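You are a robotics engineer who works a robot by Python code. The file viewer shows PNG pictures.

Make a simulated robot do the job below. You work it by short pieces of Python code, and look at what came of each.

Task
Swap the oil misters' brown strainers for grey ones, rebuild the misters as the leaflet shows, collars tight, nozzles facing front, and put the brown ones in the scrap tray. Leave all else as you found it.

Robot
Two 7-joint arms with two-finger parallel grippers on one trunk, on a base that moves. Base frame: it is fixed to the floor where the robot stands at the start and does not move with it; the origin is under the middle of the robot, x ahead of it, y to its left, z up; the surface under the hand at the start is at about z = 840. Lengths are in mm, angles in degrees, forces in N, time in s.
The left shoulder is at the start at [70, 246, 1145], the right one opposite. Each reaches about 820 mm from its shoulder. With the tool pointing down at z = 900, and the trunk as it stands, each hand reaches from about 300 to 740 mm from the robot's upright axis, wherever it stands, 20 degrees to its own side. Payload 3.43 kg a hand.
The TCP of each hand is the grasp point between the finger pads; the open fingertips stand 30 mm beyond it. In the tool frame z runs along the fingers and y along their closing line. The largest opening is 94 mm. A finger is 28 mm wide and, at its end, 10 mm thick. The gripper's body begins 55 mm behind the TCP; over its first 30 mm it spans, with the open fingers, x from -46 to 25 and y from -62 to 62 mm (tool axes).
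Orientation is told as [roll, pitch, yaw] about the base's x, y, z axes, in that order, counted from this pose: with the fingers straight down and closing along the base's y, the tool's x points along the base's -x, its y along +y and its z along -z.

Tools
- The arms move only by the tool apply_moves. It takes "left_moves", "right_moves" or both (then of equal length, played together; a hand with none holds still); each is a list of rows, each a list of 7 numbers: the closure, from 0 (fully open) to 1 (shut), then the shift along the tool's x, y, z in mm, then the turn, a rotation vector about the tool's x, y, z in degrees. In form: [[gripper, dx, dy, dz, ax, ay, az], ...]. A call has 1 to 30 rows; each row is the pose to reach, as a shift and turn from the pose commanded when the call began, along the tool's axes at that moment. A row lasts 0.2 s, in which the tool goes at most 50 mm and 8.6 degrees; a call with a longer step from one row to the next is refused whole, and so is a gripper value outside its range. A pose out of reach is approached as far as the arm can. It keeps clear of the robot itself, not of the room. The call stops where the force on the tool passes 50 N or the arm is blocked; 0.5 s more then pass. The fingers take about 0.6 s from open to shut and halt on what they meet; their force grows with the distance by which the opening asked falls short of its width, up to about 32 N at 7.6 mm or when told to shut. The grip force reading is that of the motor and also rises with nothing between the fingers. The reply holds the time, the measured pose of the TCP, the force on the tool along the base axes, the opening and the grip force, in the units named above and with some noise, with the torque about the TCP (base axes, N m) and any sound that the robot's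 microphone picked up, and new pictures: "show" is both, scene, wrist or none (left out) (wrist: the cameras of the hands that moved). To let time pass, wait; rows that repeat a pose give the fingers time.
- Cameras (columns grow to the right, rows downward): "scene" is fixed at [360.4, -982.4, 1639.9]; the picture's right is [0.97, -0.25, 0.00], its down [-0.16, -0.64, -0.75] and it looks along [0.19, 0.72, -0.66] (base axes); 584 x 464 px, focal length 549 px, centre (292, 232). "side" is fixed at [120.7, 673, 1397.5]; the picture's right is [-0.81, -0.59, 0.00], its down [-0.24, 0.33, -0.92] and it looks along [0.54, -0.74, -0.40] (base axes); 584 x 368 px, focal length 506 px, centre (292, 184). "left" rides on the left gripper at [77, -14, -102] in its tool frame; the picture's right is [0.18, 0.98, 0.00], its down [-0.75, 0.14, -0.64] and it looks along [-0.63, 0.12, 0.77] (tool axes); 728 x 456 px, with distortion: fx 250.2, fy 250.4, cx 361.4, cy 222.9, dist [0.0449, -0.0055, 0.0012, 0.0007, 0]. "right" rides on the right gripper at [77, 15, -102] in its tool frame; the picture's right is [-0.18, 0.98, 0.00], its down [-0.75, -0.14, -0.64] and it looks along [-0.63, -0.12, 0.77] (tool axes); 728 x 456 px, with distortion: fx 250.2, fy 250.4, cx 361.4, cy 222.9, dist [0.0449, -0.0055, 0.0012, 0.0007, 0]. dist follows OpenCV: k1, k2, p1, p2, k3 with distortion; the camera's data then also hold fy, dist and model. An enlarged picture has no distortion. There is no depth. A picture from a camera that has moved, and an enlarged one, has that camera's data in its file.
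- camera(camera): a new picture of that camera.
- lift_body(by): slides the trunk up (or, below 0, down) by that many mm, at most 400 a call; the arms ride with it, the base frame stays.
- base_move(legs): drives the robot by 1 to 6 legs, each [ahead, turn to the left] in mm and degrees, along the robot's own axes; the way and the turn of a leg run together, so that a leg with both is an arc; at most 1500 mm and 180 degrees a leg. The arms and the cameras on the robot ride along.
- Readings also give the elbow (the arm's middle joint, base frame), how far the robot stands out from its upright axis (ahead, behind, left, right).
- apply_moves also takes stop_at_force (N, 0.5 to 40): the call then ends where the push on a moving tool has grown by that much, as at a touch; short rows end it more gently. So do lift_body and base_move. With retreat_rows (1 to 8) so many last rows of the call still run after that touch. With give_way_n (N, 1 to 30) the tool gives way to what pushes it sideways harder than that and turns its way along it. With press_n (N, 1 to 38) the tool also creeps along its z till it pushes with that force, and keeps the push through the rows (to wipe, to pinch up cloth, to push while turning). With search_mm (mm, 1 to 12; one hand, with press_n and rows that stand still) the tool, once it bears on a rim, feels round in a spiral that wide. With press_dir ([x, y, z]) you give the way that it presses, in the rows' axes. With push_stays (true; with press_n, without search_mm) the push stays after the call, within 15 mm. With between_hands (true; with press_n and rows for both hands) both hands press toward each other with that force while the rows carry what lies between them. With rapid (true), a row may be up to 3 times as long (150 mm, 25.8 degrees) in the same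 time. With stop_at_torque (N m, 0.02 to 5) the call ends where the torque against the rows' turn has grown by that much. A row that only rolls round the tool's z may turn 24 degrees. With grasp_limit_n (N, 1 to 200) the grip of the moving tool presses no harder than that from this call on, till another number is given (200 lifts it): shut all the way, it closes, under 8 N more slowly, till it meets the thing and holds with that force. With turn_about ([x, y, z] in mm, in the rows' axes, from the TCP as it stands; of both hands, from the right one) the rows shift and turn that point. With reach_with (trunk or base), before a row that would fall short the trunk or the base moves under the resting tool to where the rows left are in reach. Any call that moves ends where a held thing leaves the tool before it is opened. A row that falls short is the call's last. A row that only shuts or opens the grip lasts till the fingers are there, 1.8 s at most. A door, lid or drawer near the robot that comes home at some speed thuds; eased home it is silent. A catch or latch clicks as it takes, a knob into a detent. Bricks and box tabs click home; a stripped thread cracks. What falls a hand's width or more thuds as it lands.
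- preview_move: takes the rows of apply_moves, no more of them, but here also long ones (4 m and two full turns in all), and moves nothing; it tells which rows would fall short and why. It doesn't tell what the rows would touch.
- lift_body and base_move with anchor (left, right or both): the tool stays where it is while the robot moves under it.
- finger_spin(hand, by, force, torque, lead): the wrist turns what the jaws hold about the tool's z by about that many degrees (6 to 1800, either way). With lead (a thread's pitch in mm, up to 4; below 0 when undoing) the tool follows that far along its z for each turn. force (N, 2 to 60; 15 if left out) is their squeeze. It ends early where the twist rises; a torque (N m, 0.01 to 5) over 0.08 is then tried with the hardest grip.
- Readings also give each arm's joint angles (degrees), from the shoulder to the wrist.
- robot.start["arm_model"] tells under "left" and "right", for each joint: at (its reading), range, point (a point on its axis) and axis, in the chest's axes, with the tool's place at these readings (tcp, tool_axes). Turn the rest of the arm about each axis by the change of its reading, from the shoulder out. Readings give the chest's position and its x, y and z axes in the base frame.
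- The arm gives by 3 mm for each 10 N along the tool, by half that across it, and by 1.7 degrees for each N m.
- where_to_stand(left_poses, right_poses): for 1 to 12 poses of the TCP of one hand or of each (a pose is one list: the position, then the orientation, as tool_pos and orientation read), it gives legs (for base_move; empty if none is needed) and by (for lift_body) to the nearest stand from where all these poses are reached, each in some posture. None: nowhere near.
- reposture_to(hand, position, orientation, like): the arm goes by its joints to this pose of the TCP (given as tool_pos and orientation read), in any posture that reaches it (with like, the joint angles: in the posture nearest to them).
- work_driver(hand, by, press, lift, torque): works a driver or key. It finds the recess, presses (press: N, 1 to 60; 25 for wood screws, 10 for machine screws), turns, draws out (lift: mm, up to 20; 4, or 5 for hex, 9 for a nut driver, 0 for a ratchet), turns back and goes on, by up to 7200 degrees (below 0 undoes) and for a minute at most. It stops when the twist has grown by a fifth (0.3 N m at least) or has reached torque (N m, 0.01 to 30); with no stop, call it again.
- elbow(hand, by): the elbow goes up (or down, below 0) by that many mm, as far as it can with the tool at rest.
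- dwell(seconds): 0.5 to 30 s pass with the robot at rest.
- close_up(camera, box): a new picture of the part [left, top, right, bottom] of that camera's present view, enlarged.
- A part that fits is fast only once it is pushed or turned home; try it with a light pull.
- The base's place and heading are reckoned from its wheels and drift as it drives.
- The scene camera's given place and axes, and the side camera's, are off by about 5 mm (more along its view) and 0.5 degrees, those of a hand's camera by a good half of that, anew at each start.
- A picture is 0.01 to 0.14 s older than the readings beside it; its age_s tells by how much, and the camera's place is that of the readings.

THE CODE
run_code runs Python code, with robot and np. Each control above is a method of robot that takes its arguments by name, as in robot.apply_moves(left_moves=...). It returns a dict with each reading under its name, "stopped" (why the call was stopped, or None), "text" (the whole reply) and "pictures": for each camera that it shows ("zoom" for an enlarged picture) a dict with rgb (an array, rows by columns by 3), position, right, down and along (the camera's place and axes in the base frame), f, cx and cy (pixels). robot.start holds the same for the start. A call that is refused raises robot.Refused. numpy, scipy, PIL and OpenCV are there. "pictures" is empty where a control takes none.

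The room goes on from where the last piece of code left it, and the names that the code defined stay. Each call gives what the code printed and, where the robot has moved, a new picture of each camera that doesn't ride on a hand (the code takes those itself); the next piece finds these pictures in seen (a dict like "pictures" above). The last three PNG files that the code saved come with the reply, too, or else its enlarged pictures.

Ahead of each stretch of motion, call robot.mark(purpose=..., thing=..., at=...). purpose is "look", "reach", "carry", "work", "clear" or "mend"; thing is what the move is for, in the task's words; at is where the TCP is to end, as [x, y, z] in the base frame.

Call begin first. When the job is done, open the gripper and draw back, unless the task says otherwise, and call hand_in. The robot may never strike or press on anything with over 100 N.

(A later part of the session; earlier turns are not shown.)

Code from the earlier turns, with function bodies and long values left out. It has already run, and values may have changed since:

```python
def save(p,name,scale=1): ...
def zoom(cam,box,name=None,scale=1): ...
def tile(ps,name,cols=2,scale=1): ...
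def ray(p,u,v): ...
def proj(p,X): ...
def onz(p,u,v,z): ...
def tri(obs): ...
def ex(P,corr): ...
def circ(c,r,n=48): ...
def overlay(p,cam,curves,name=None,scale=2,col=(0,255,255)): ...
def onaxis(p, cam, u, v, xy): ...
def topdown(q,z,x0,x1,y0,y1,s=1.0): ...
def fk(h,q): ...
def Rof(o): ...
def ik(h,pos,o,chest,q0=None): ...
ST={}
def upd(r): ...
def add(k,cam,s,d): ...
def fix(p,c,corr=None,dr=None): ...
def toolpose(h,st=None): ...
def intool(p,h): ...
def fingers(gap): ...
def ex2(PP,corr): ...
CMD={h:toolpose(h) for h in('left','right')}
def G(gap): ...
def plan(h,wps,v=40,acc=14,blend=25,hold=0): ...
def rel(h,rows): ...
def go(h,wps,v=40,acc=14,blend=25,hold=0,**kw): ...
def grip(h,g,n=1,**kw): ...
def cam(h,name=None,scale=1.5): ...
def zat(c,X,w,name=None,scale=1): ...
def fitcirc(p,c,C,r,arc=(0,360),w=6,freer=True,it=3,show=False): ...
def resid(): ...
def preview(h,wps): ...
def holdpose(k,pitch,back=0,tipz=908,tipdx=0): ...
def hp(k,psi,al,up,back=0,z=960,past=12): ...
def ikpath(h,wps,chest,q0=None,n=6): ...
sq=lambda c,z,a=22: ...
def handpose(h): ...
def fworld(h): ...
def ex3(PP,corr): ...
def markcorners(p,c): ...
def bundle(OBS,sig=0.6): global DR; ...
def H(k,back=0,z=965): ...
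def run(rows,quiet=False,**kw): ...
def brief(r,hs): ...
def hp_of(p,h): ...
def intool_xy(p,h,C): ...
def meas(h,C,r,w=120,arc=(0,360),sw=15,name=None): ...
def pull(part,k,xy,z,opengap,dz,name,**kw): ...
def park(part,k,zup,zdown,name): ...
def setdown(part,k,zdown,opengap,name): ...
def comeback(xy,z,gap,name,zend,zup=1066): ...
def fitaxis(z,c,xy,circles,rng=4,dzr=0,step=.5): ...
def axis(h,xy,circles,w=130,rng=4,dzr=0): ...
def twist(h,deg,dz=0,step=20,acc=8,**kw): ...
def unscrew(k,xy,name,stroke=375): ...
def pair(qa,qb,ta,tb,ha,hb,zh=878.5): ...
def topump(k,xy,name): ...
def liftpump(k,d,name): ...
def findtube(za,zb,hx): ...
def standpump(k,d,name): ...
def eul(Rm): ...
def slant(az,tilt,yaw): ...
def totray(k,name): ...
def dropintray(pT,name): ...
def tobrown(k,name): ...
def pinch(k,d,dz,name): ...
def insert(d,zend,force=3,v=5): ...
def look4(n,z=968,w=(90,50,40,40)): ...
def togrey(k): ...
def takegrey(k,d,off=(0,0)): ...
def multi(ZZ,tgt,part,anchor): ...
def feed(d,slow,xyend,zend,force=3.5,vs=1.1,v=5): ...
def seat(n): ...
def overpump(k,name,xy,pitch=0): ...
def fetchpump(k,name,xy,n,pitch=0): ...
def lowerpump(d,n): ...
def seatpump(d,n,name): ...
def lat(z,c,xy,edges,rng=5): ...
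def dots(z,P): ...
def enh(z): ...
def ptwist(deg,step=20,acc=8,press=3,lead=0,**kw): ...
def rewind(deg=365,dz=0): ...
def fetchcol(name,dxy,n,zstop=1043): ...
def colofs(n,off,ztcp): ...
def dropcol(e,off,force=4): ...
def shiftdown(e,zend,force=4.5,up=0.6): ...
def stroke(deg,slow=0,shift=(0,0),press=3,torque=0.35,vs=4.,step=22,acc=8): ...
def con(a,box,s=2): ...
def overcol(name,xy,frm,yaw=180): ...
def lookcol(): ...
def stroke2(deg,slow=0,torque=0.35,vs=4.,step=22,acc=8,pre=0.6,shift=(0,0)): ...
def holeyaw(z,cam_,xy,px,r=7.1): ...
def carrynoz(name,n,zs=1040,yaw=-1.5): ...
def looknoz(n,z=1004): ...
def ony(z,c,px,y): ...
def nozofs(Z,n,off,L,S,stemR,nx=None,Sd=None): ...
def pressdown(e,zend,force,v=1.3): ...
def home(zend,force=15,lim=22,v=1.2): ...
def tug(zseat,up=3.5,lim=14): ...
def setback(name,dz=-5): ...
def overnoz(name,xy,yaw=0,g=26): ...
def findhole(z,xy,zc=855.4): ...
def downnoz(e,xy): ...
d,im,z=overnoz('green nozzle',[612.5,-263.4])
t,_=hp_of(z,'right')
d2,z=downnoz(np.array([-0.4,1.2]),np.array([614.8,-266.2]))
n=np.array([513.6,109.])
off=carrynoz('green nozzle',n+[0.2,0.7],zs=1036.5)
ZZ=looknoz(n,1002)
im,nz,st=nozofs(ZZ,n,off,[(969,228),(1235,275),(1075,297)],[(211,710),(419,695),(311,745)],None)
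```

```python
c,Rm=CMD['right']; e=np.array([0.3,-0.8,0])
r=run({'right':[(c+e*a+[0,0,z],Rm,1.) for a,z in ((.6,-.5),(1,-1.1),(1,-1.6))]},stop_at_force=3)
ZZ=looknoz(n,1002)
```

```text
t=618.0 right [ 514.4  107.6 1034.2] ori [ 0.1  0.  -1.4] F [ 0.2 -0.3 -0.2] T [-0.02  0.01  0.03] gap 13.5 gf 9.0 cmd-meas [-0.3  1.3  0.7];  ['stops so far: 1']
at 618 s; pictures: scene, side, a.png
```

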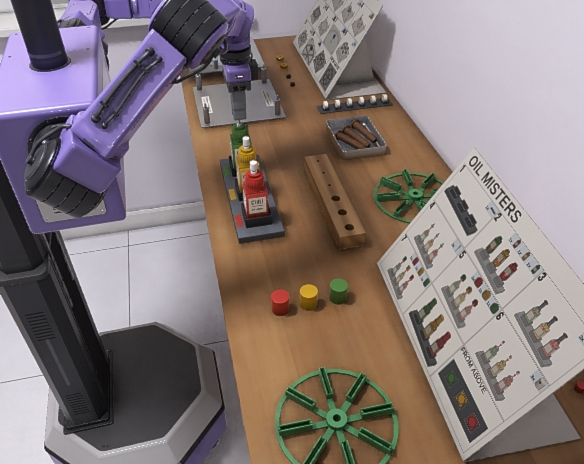

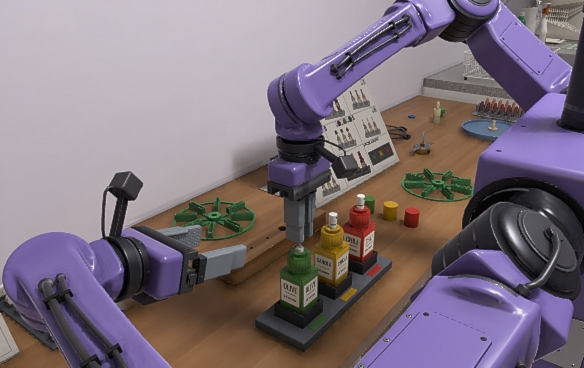

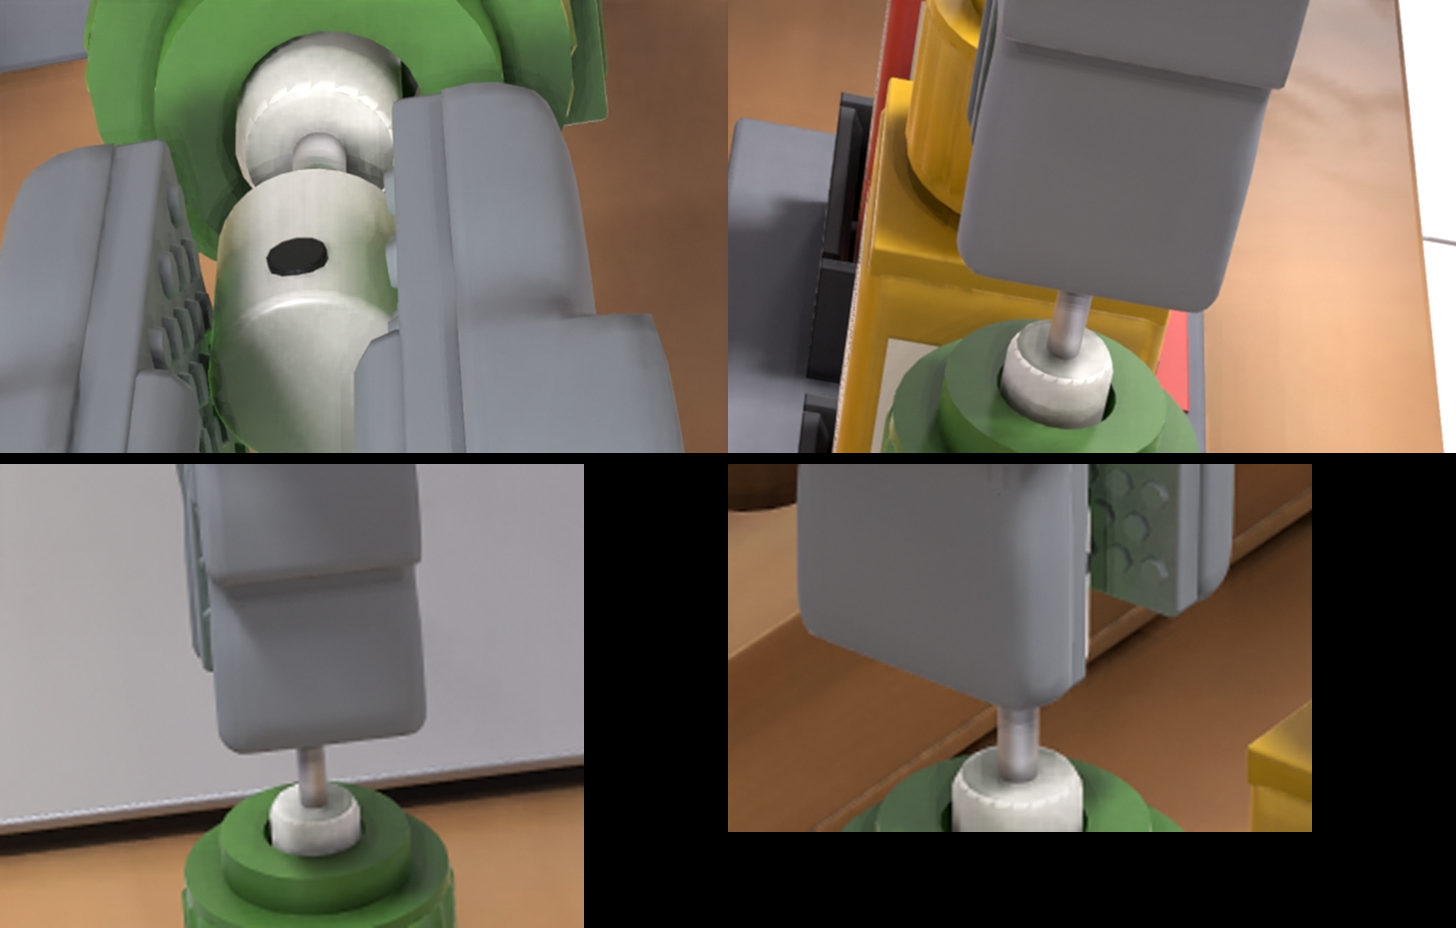

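```python
robot.mark(purpose='work',thing='green nozzle',at=[514,108.5,1025.5])
c,Rm=CMD['right']; e=np.array([-0.45,0.25,0])
P=[c+e*.8+[0,0,-.3],c+e+[0,0,-1]]+[c+e+[0,0,-z] for z in np.arange(2.1,9,1.1)]
r=run({'right':[(p,Rm,1.) for p in P]},stop_at_force=6)
ZZ=looknoz(n,1002)
```

```text
t=620.4 right [ 513.7  107.6 1030.2] ori [ 0.1  0.  -1.4] F [-1.2  0.4 -0.7] T [-0.02 -0.01  0.03] gap 13.5 gf 9.8 cmd-meas [-0.1  1.6 -0. ];  ['stops so far: 1', "stopped in row 9 (right hand): the force on the tool changed by as much as was asked; the commanded pose now lies on the row's line, as far along as t"]
at 620 s; pictures: scene, side, a.png
```

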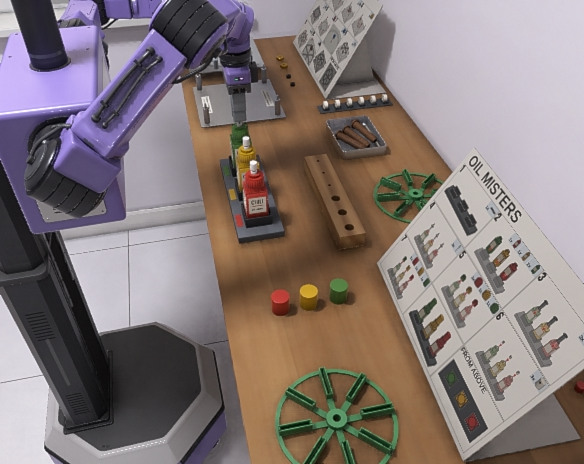

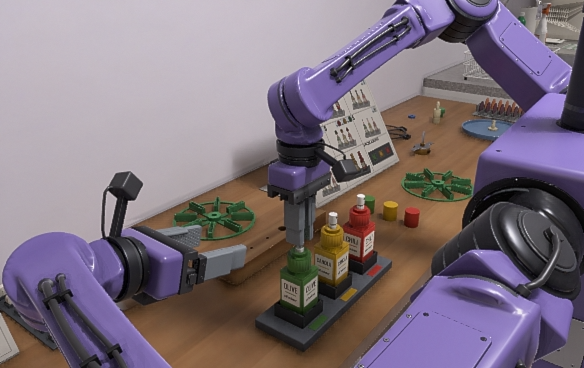

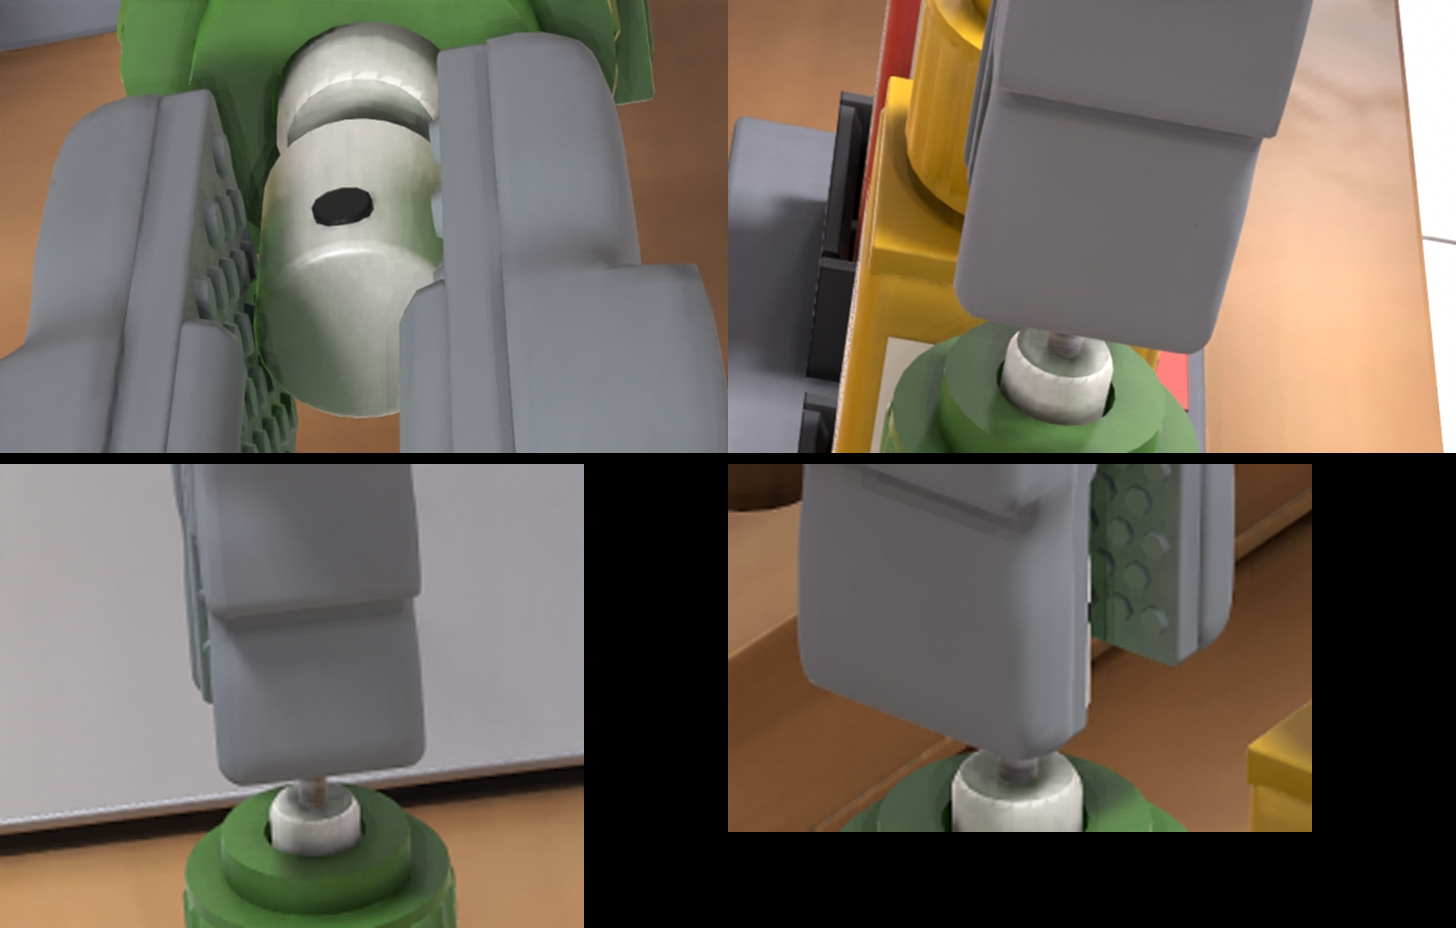

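```python
r=home(1019.8)
i0=zat('right',[*n,1000],80)
if r.get('heard')=='snap':
    b_,a_,r=tug(ST['right_tool_pos'][2],up=2.8)
    tile([b_,a_,i0,zat('right',[*n,1002],80)],'a.png')
else: ZZ=looknoz(n,1000)
```

```text
t=622.5 right [ 513.9  107.8 1024.7] ori [ 0.1 -0.2 -1.4] F [ 0.  -0.4 11.1] T [ 0.   -0.01  0.  ] gap 13.4 gf 18.4 cmd-meas [-0.2  1.4 -5.6];  ['heard: snap', 'stops so far: 1']
heard snap
t=623.8 right [ 513.7  107.6 1027.4] ori [ 0.2 -0.2 -1.4] F [ 0.8  0.8 -1.5] T [ 0.02 -0.01  0.03] gap 13.2 gf 13.4 cmd-meas [-0.1  1.6  0.1];  ['left_mean force: [-0.06, -0.15, -0.23]', 'right_mean force: [-0.13, -0.1, -0.86]', 'stops so far: 1']
pull [-0.13, -0.1, -0.86] None
at 624 s; pictures: scene, side, a.png
```

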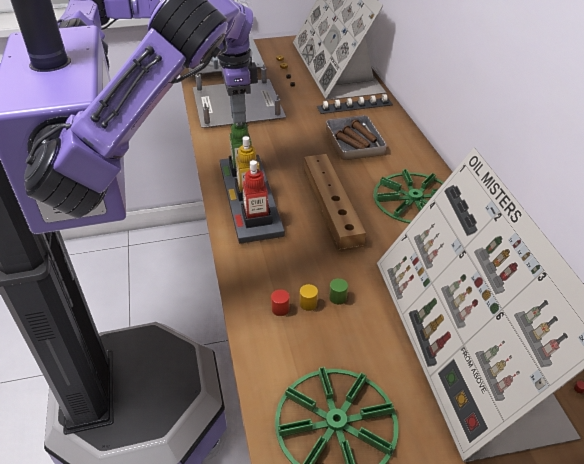

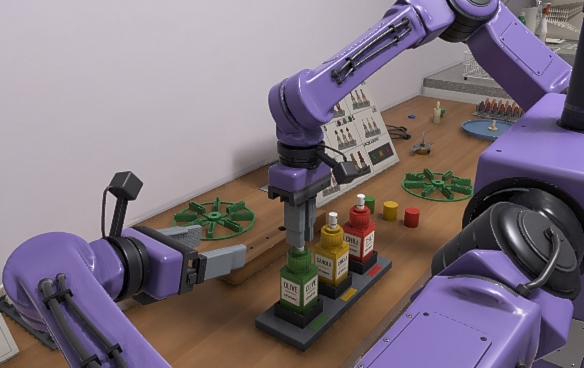

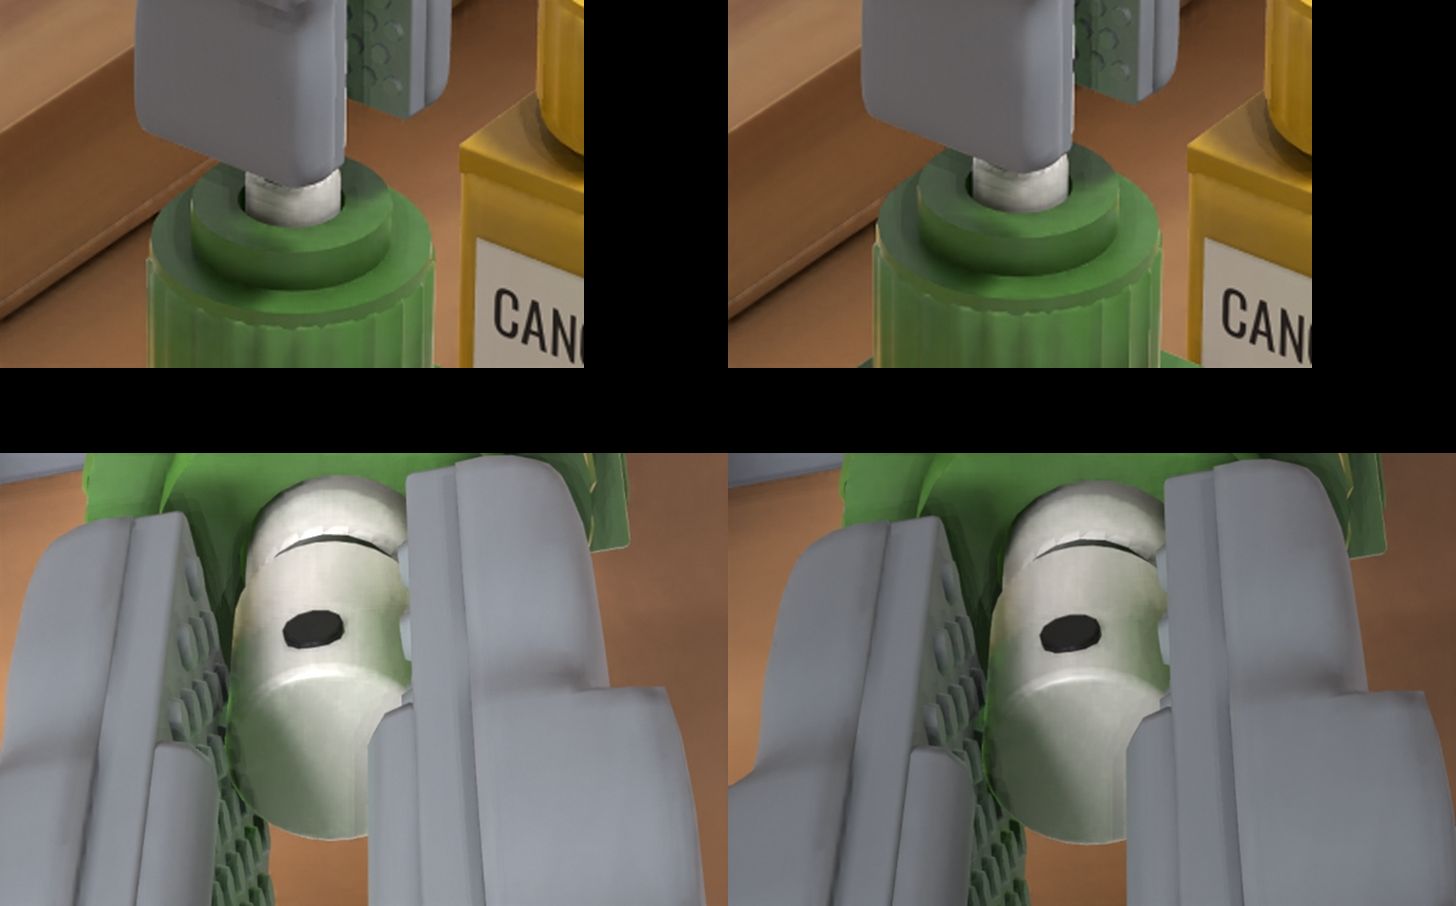

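```python
setback('green nozzle',-3.6)
grip('right',G(26),quiet=True)
CAPM=[(877,16.3,None),(843,16.8,(-60,60))]
def overcap(name,xy,ztop=1066):
    c=CMD['right'][0]; xy=np.array(xy)
    robot.mark(purpose='reach',thing=name,at=[*xy,886])
    wps=[([c[0],c[1],ztop],),([xy[0],xy[1]+30,ztop],[0,0,0],G(48)),([*xy,975],),([*xy,919],),([*xy,914],)]
    go('right',wps,v=42,acc=10,blend=[15,45,10,2])
    return axis('right',xy+[1,0],CAPM,w=140,rng=6,dzr=3)
d,im,z=overcap('red cap',[503,-329.5])
tile([im,zat('side',[511,15,998],100),zat('left',[511,50,998],110),zat('scene',[511,15,998],60)],'a.png')
save(zoom('scene',[375,140,584,464]),'b.png') if False else None
```

```text
t=624.8 right [ 511.7  109.  1025.6] ori [ 0.1 -0.2 -1.4] F [ 1.  -1.2  1. ] T [-0.02 -0.03  0.  ] gap 13.2 gf 13.4 cmd-meas [ 1.9  0.2 -1.7];  ['stops so far: 1']
t=629.6 right [ 504.8 -329.8  915. ] ori [ 0.2 -0.2  0.3] F [-0.3  0.1  0.2] T [ 0.    0.02 -0.02] gap 47.3 gf 0.0 cmd-meas [-1.8  0.3 -1. ];  ['stops so far: 1']
axis [ 503.7 -330.8    2.5] score 0.82 rel hand [-3.45  1.49] hand [ 507.15 -332.29  917.09]
at 630 s; pictures: scene, side, a.png
```

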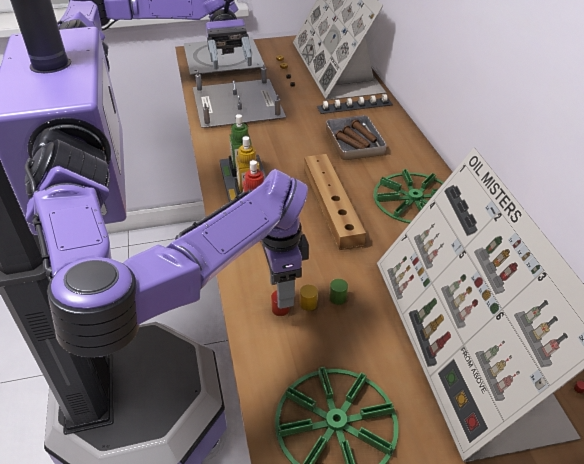

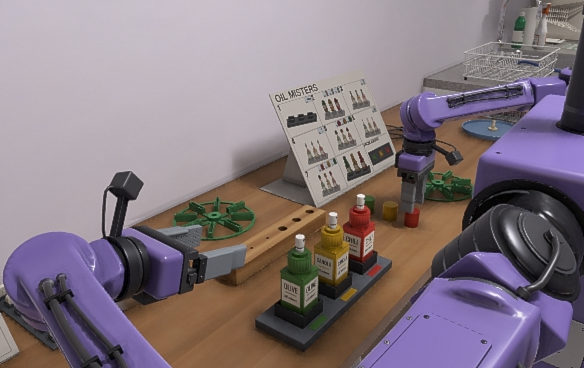

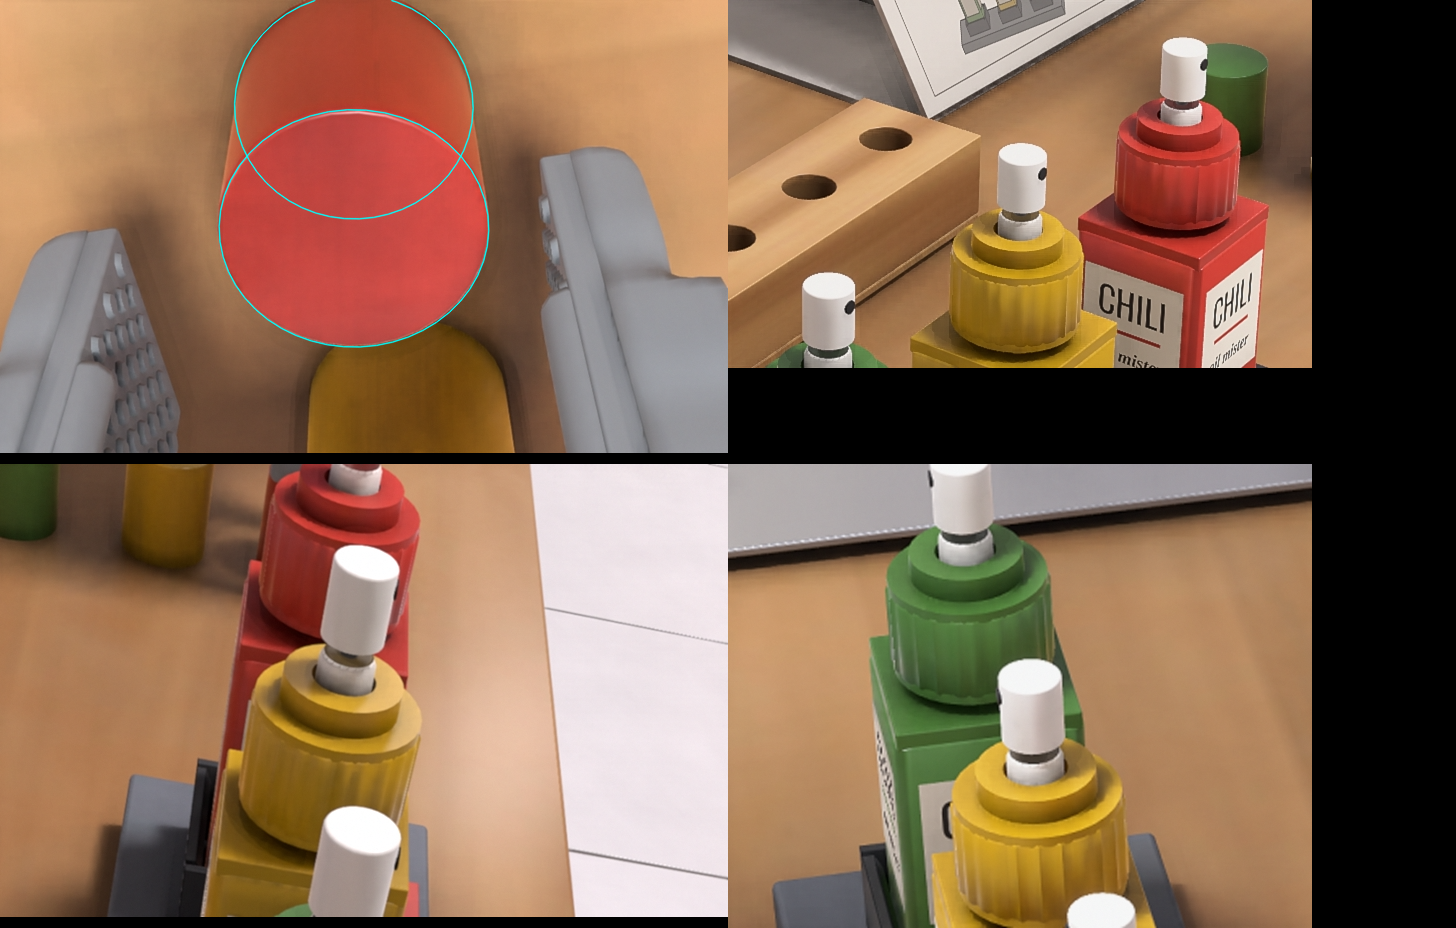

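```python
tile([zoom('scene',[378,215,490,310]),zoom('scene',[400,300,540,450]),zoom('scene',[440,225,584,380]),zoom('scene',[420,145,584,290])],'a.png')
```

```text
at 630 s; pictures: a.png
```

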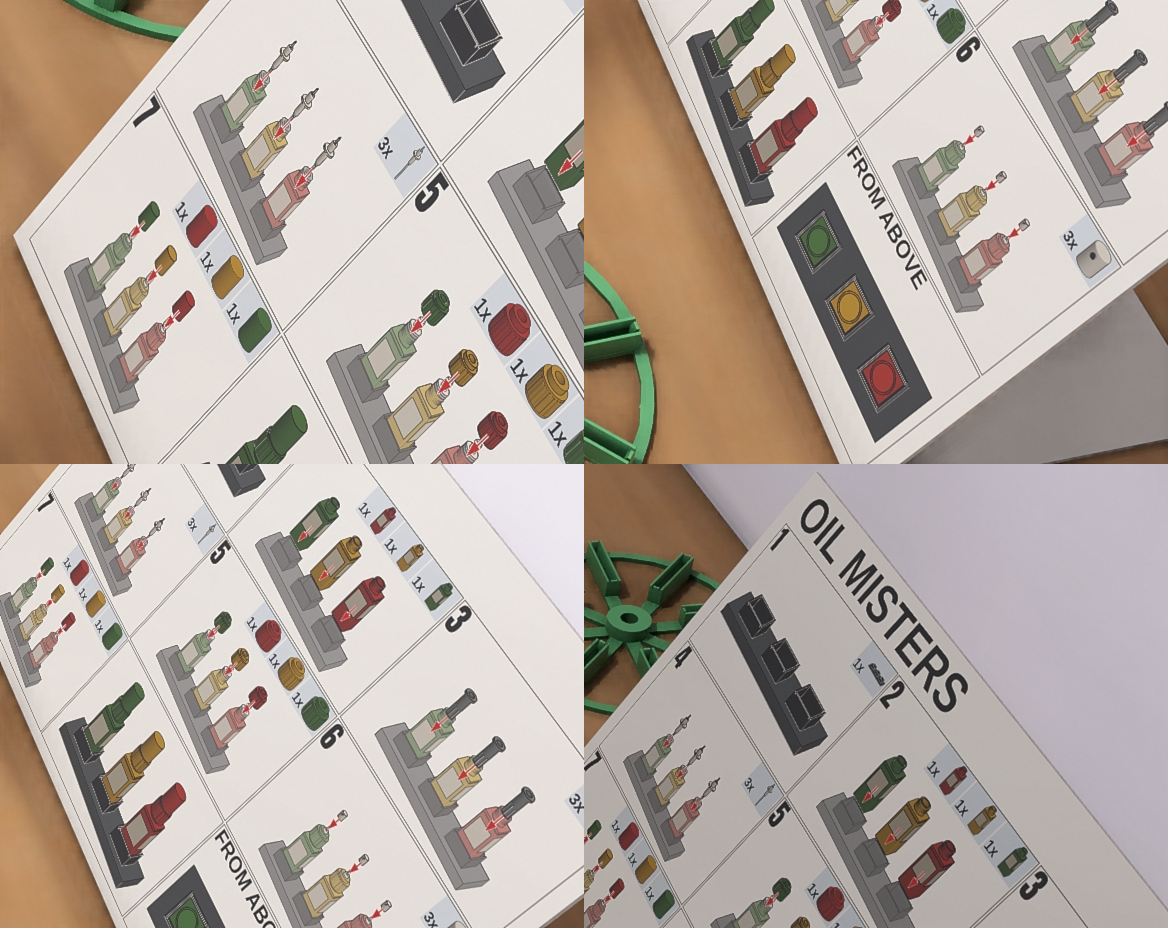

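```python
def fetchcap(name,e,n):
    c=CMD['right'][0]; p=c[:2]+e
    go('right',[([*p,903],),([*p,885.5],None,G(42))],v=14,acc=7,blend=5)
    grip('right',1.0,grasp_limit_n=200)
    off=ST['right_tool_pos'][2]-842; c=CMD['right'][0].copy(); zs=987.5+off
    robot.mark(purpose='carry',thing=name,at=[*n,977+off])
    rows=plan('right',[([c[0],c[1],935],),([c[0],c[1]+30,1078],),([*n,1078],),([*n,zs+7],)],v=42,acc=10,blend=[20,40,12])
    Rm=rows[-1][1]; rows+=[(np.array([*n,zs+z]),Rm,1.) for z in (4,1.7,0)]
    run({'right':rows}); return off
def lookcap(n):
    Z=[zat('right',[*n,985],120),zat('left',[*n,986],62 if n[1]<-30 else 72 if n[1]<50 else 85),zat('scene',[*n,986],42),zat('side',[*n,986],48)]
    tile(Z,'a.png'); return Z
n=np.array([509.8,-79.8])
off=fetchcap('red cap',np.array([-1.5,1.1]),n); print(off)
ZZ=lookcap(n)
```

```text
t=630.8 right [ 503.7 -329.9  884.9] ori [ 0.1 -0.1  0.3] F [ 0.2 -0.6  0.5] T [-0.02  0.    0.03] gap 42.5 gf 0.1 cmd-meas [-2.2  1.5  0.6];  ['stops so far: 1']
t=631.7 right [ 503.5 -331.   884.4] ori [ 0.1 -0.1  0.3] F [-0.6 -0.2  0.9] T [0.02 0.   0.03] gap 32.6 gf 32.5 cmd-meas [-2.   2.6  1.1];  ['left_mean force: [-0.08, 0.11, -0.03]', 'right_mean force: [0.0, -0.12, 0.31]', 'stops so far: 1']
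t=636.0 right [ 509.9  -80.3 1029.1] ori [ 0.1 -0.1  0.3] F [-0.5  0.2  0.2] T [ 0.02 -0.01  0.04] gap 32.6 gf 32.2 cmd-meas [-0.1  0.5  0.8];  ['stops so far: 1']
42.39999999999998
at 636 s; pictures: scene, side, a.png
```

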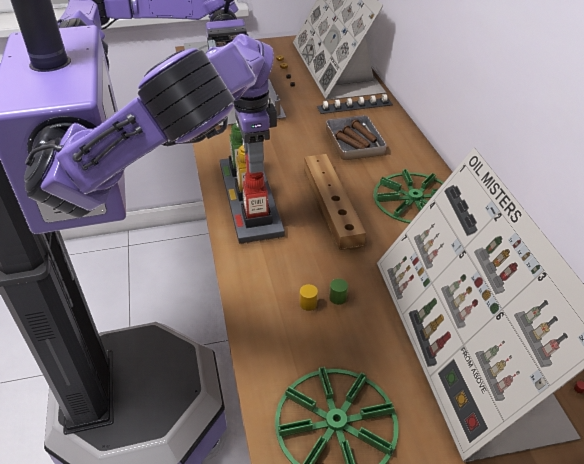

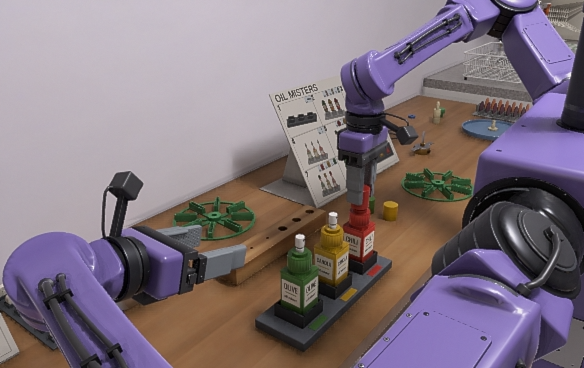

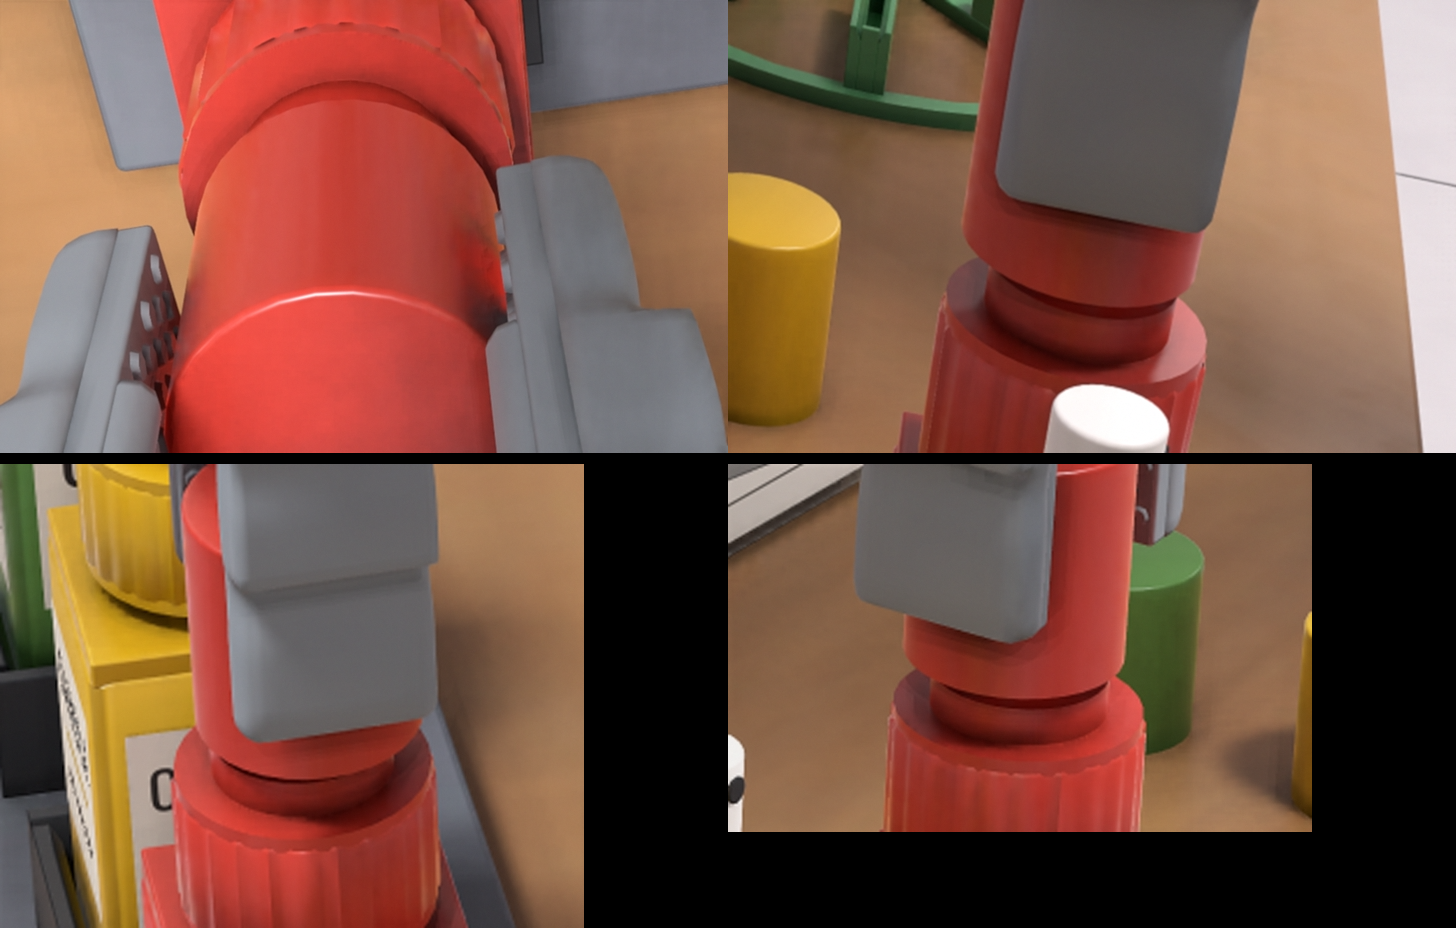

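```python
def slideon(e,depth,force=6):
    c,Rm=CMD['right']; e=np.array([*e,0.])
    P=[c+e*.7+[0,0,-.4],c+e+[0,0,-1.1]]+[c+e+[0,0,-z] for z in np.arange(2.3,depth,1.3)]
    r=run({'right':[(p,Rm,1.) for p in P]},stop_at_force=force); print('heard',r.get('heard'),'cap bottom',ST['right_tool_pos'][2]-off); return r
robot.mark(purpose='work',thing='red cap',at=[508.8,-79.8,1020])
r=slideon([-1.15,0.1],14)
ZZ=lookcap(n)
```

```text
t=638.8 right [ 509.1  -81.1 1021.7] ori [ 0.1 -0.1  0.3] F [0.8 0.  1.2] T [-0.05  0.03 -0.03] gap 32.6 gf 32.1 cmd-meas [-0.4  1.4 -0. ];  ['stops so far: 1', "stopped in row 11 (right hand): the force on the tool changed by as much as was asked; the commanded pose now lies on the row's line, as far along as "]
heard None cap bottom 979.3000000000001
at 639 s; pictures: scene, side, a.png
```

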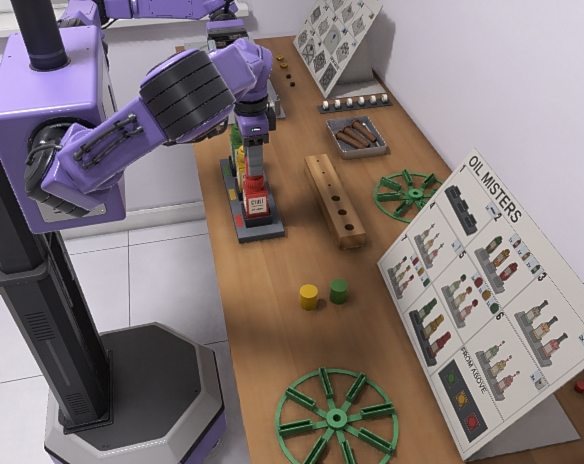

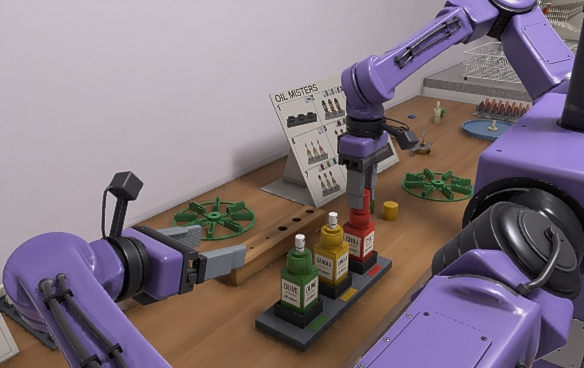

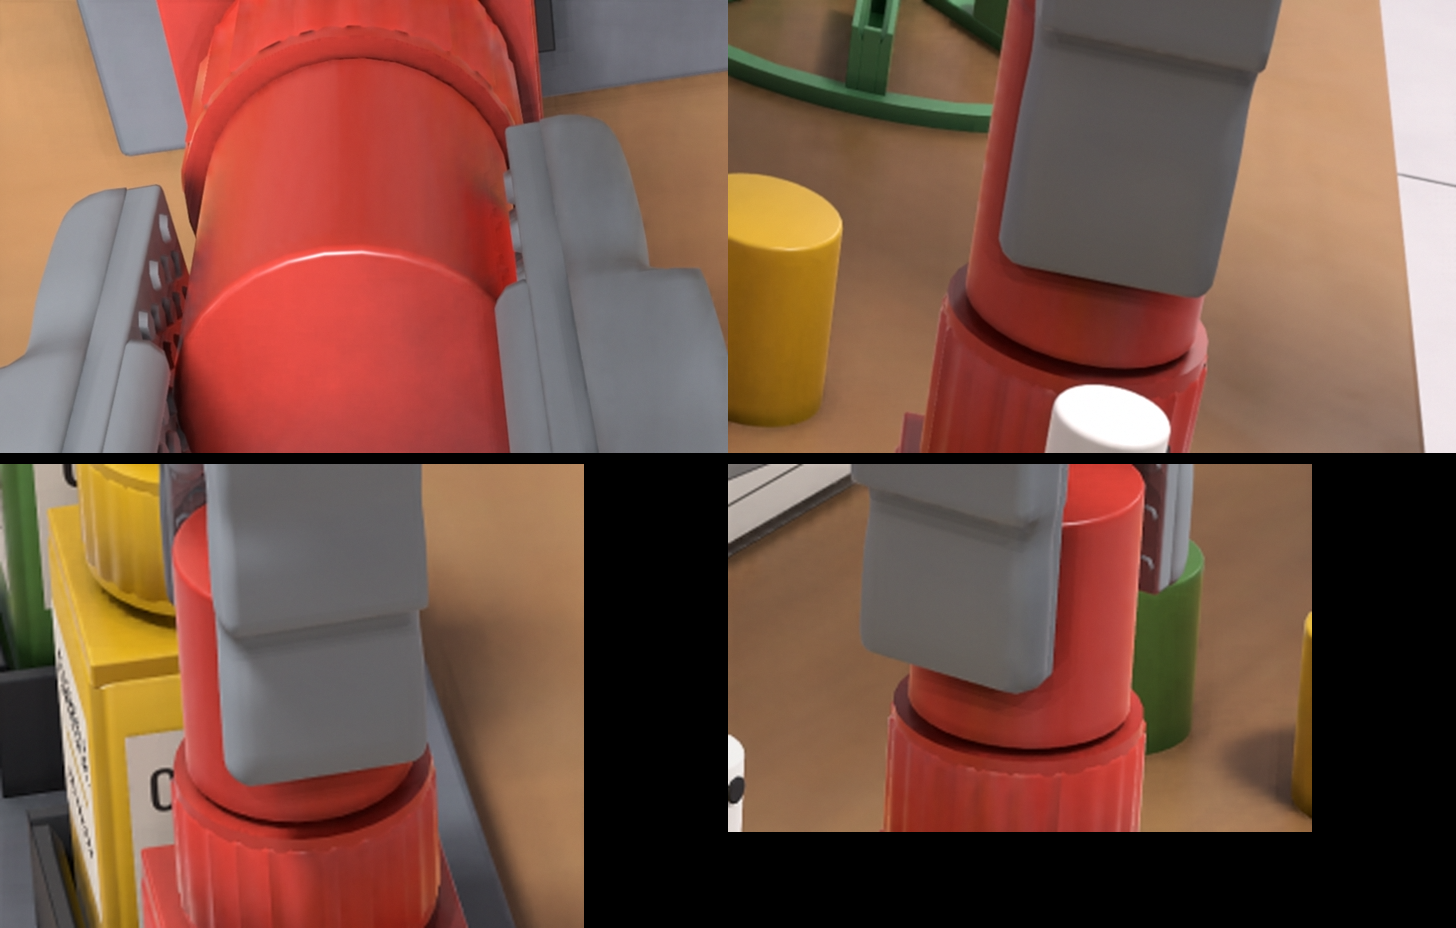

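```python
def caphome(depth=8.5):
    r=home(CMD['right'][0][2]-depth,force=19,lim=200,v=1.3)
    i0=zat('side',[*n,985],50)
    if r.get('heard')=='snap':
        b_,a_,r2=tug(ST['right_tool_pos'][2],up=2.8,lim=200)
        tile([b_,a_,zat('left',[*n,986],75),zat('right',[*n,985],120)],'a.png'); return True
    lookcap(n); return False
print(caphome())
```

```text
t=641.0 right [ 509.7  -79.5 1021.1] ori [0.1 0.  0.2] F [0.3 0.3 0.6] T [0.   0.03 0.  ] gap 32.6 gf 32.3 cmd-meas [-1.  -0.2 -0. ];  ['heard: snap', 'stops so far: 1', "stopped in row 8 (right hand): the force on the tool changed by as much as was asked; the commanded pose now lies on the row's line, as far along as t"]
heard snap
t=642.3 right [ 508.9  -81.7 1022.4] ori [ 0.1 -0.1  0.2] F [0.7 0.5 0. ] T [0.04 0.02 0.01] gap 32.6 gf 32.1 cmd-meas [-0.2  2.   1.5];  ['left_mean force: [-0.6, 0.06, 0.58]', 'right_mean force: [-0.14, -0.08, -0.68]', 'stops so far: 1']
pull [-0.14, -0.08, -0.68] None
True
at 642 s; pictures: scene, side, a.png
```

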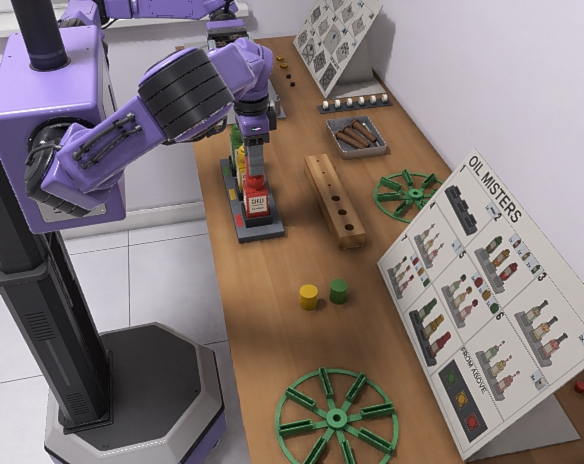

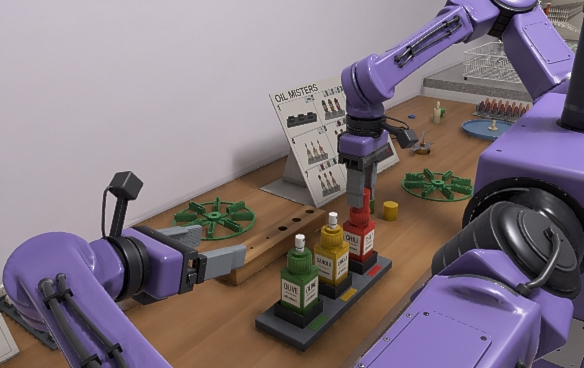

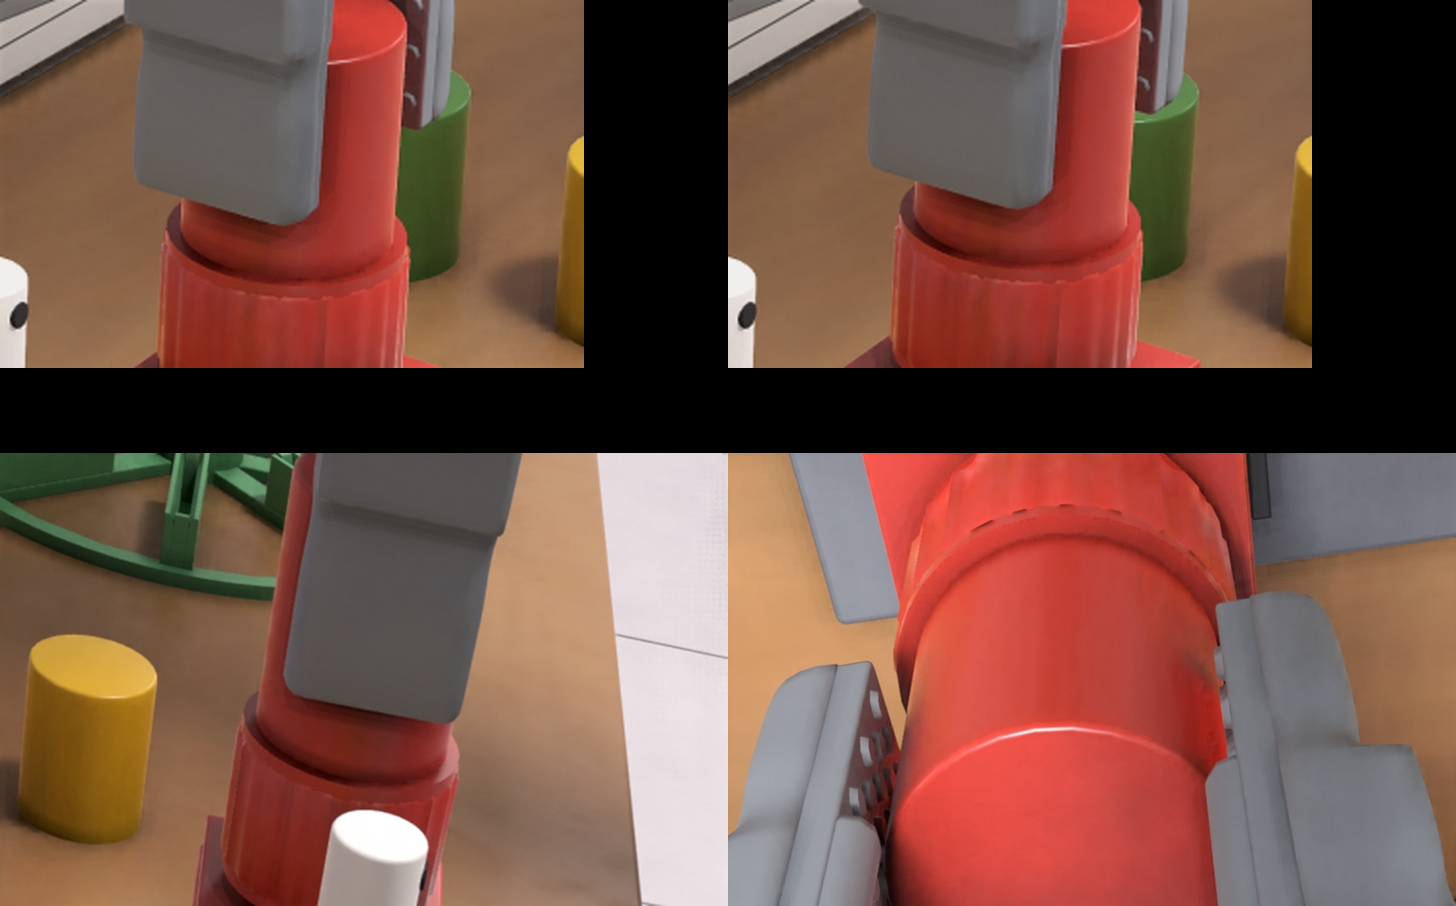

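```python
setback('red cap',-3.6)
grip('right',G(46),quiet=True)
d,im,z=overcap('yellow cap',[557.5,-329])
tile([im,zat('side',[511,-30,985],110)],'a.png')
```

```text
t=643.3 right [ 509.2  -79.8 1020.8] ori [-0.1 -0.4  0.4] F [0.6 0.3 3.1] T [-0.08 -0.04  0.01] gap 32.6 gf 31.9 cmd-meas [-0.5  0.1 -0.5];  ['stops so far: 1']
t=647.3 right [ 560.  -330.7  912.1] ori [ 0.1 -0.1  0.4] F [-0.1 -0.5 -0.9] T [ 0.01 -0.01  0.03] gap 47.7 gf 0.1 cmd-meas [-2.5  1.7  1.9];  ['stops so far: 1']
axis [ 559.5 -331.5    0.5] score 0.89 rel hand [-2.88  0.7 ] hand [ 562.38 -332.2   913.41]
at 647 s; pictures: scene, side, a.png
```

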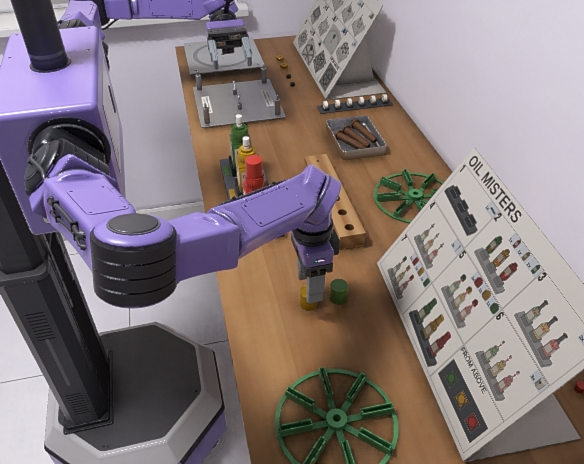

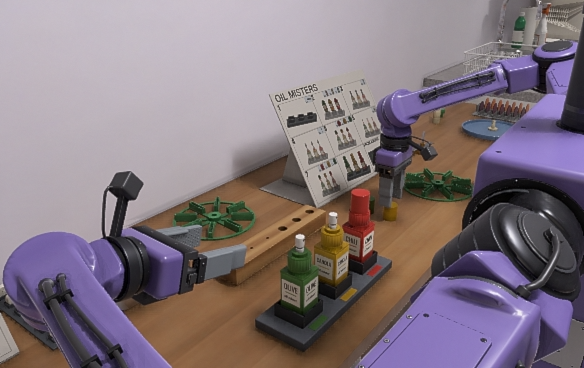

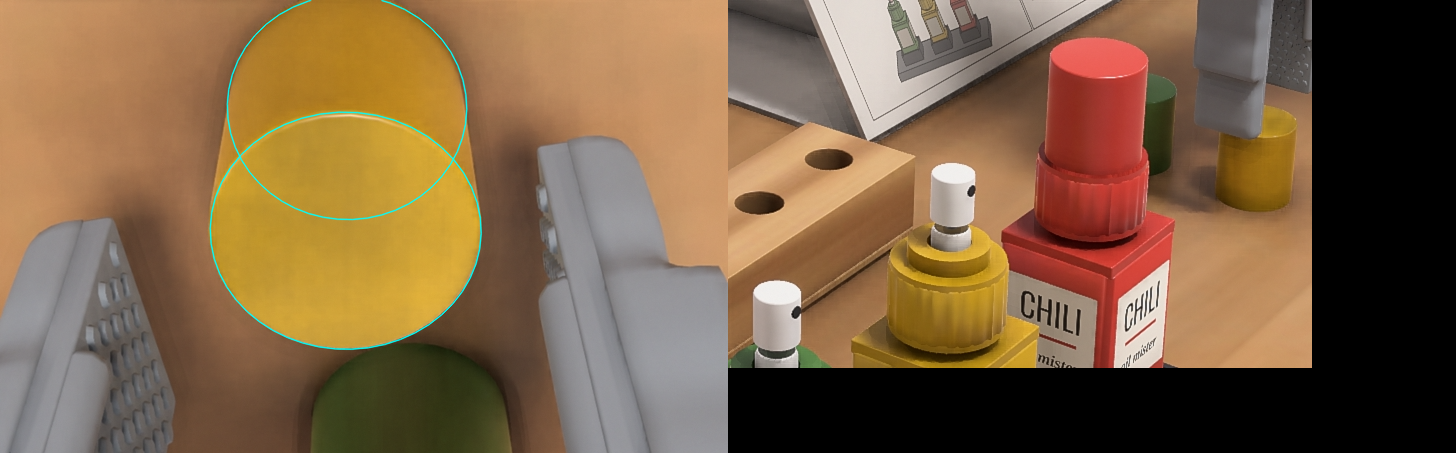

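```python
n=np.array([510.6,14.])
off=fetchcap('yellow cap',np.array([-0.9,0.4]),n); print(off)
ZZ=lookcap(n)
```

```text
t=648.9 right [ 558.5 -329.2  885.6] ori [ 0.  -0.1  0.4] F [0.1 0.1 0.5] T [-0.03 -0.01 -0.02] gap 41.6 gf 0.0 cmd-meas [-1.9  0.6 -0.1];  ['stops so far: 1']
t=649.8 right [ 558.6 -329.2  885.3] ori [ 0.  -0.1  0.4] F [-0.1 -0.2  0.5] T [-0.03  0.   -0.01] gap 32.7 gf 31.9 cmd-meas [-2.   0.6  0.2];  ['left_mean force: [0.16, 0.42, -0.02]', 'right_mean force: [0.03, -0.03, 0.11]', 'stops so far: 1']
t=654.4 right [ 510.5   13.3 1030.6] ori [ 0.  -0.1  0.4] F [ 0.6  0.7 -0.3] T [0.04 0.01 0.01] gap 32.7 gf 32.0 cmd-meas [0.1 0.7 0.2];  ['stops so far: 1']
43.299999999999955
at 654 s; pictures: scene, side, a.png
```

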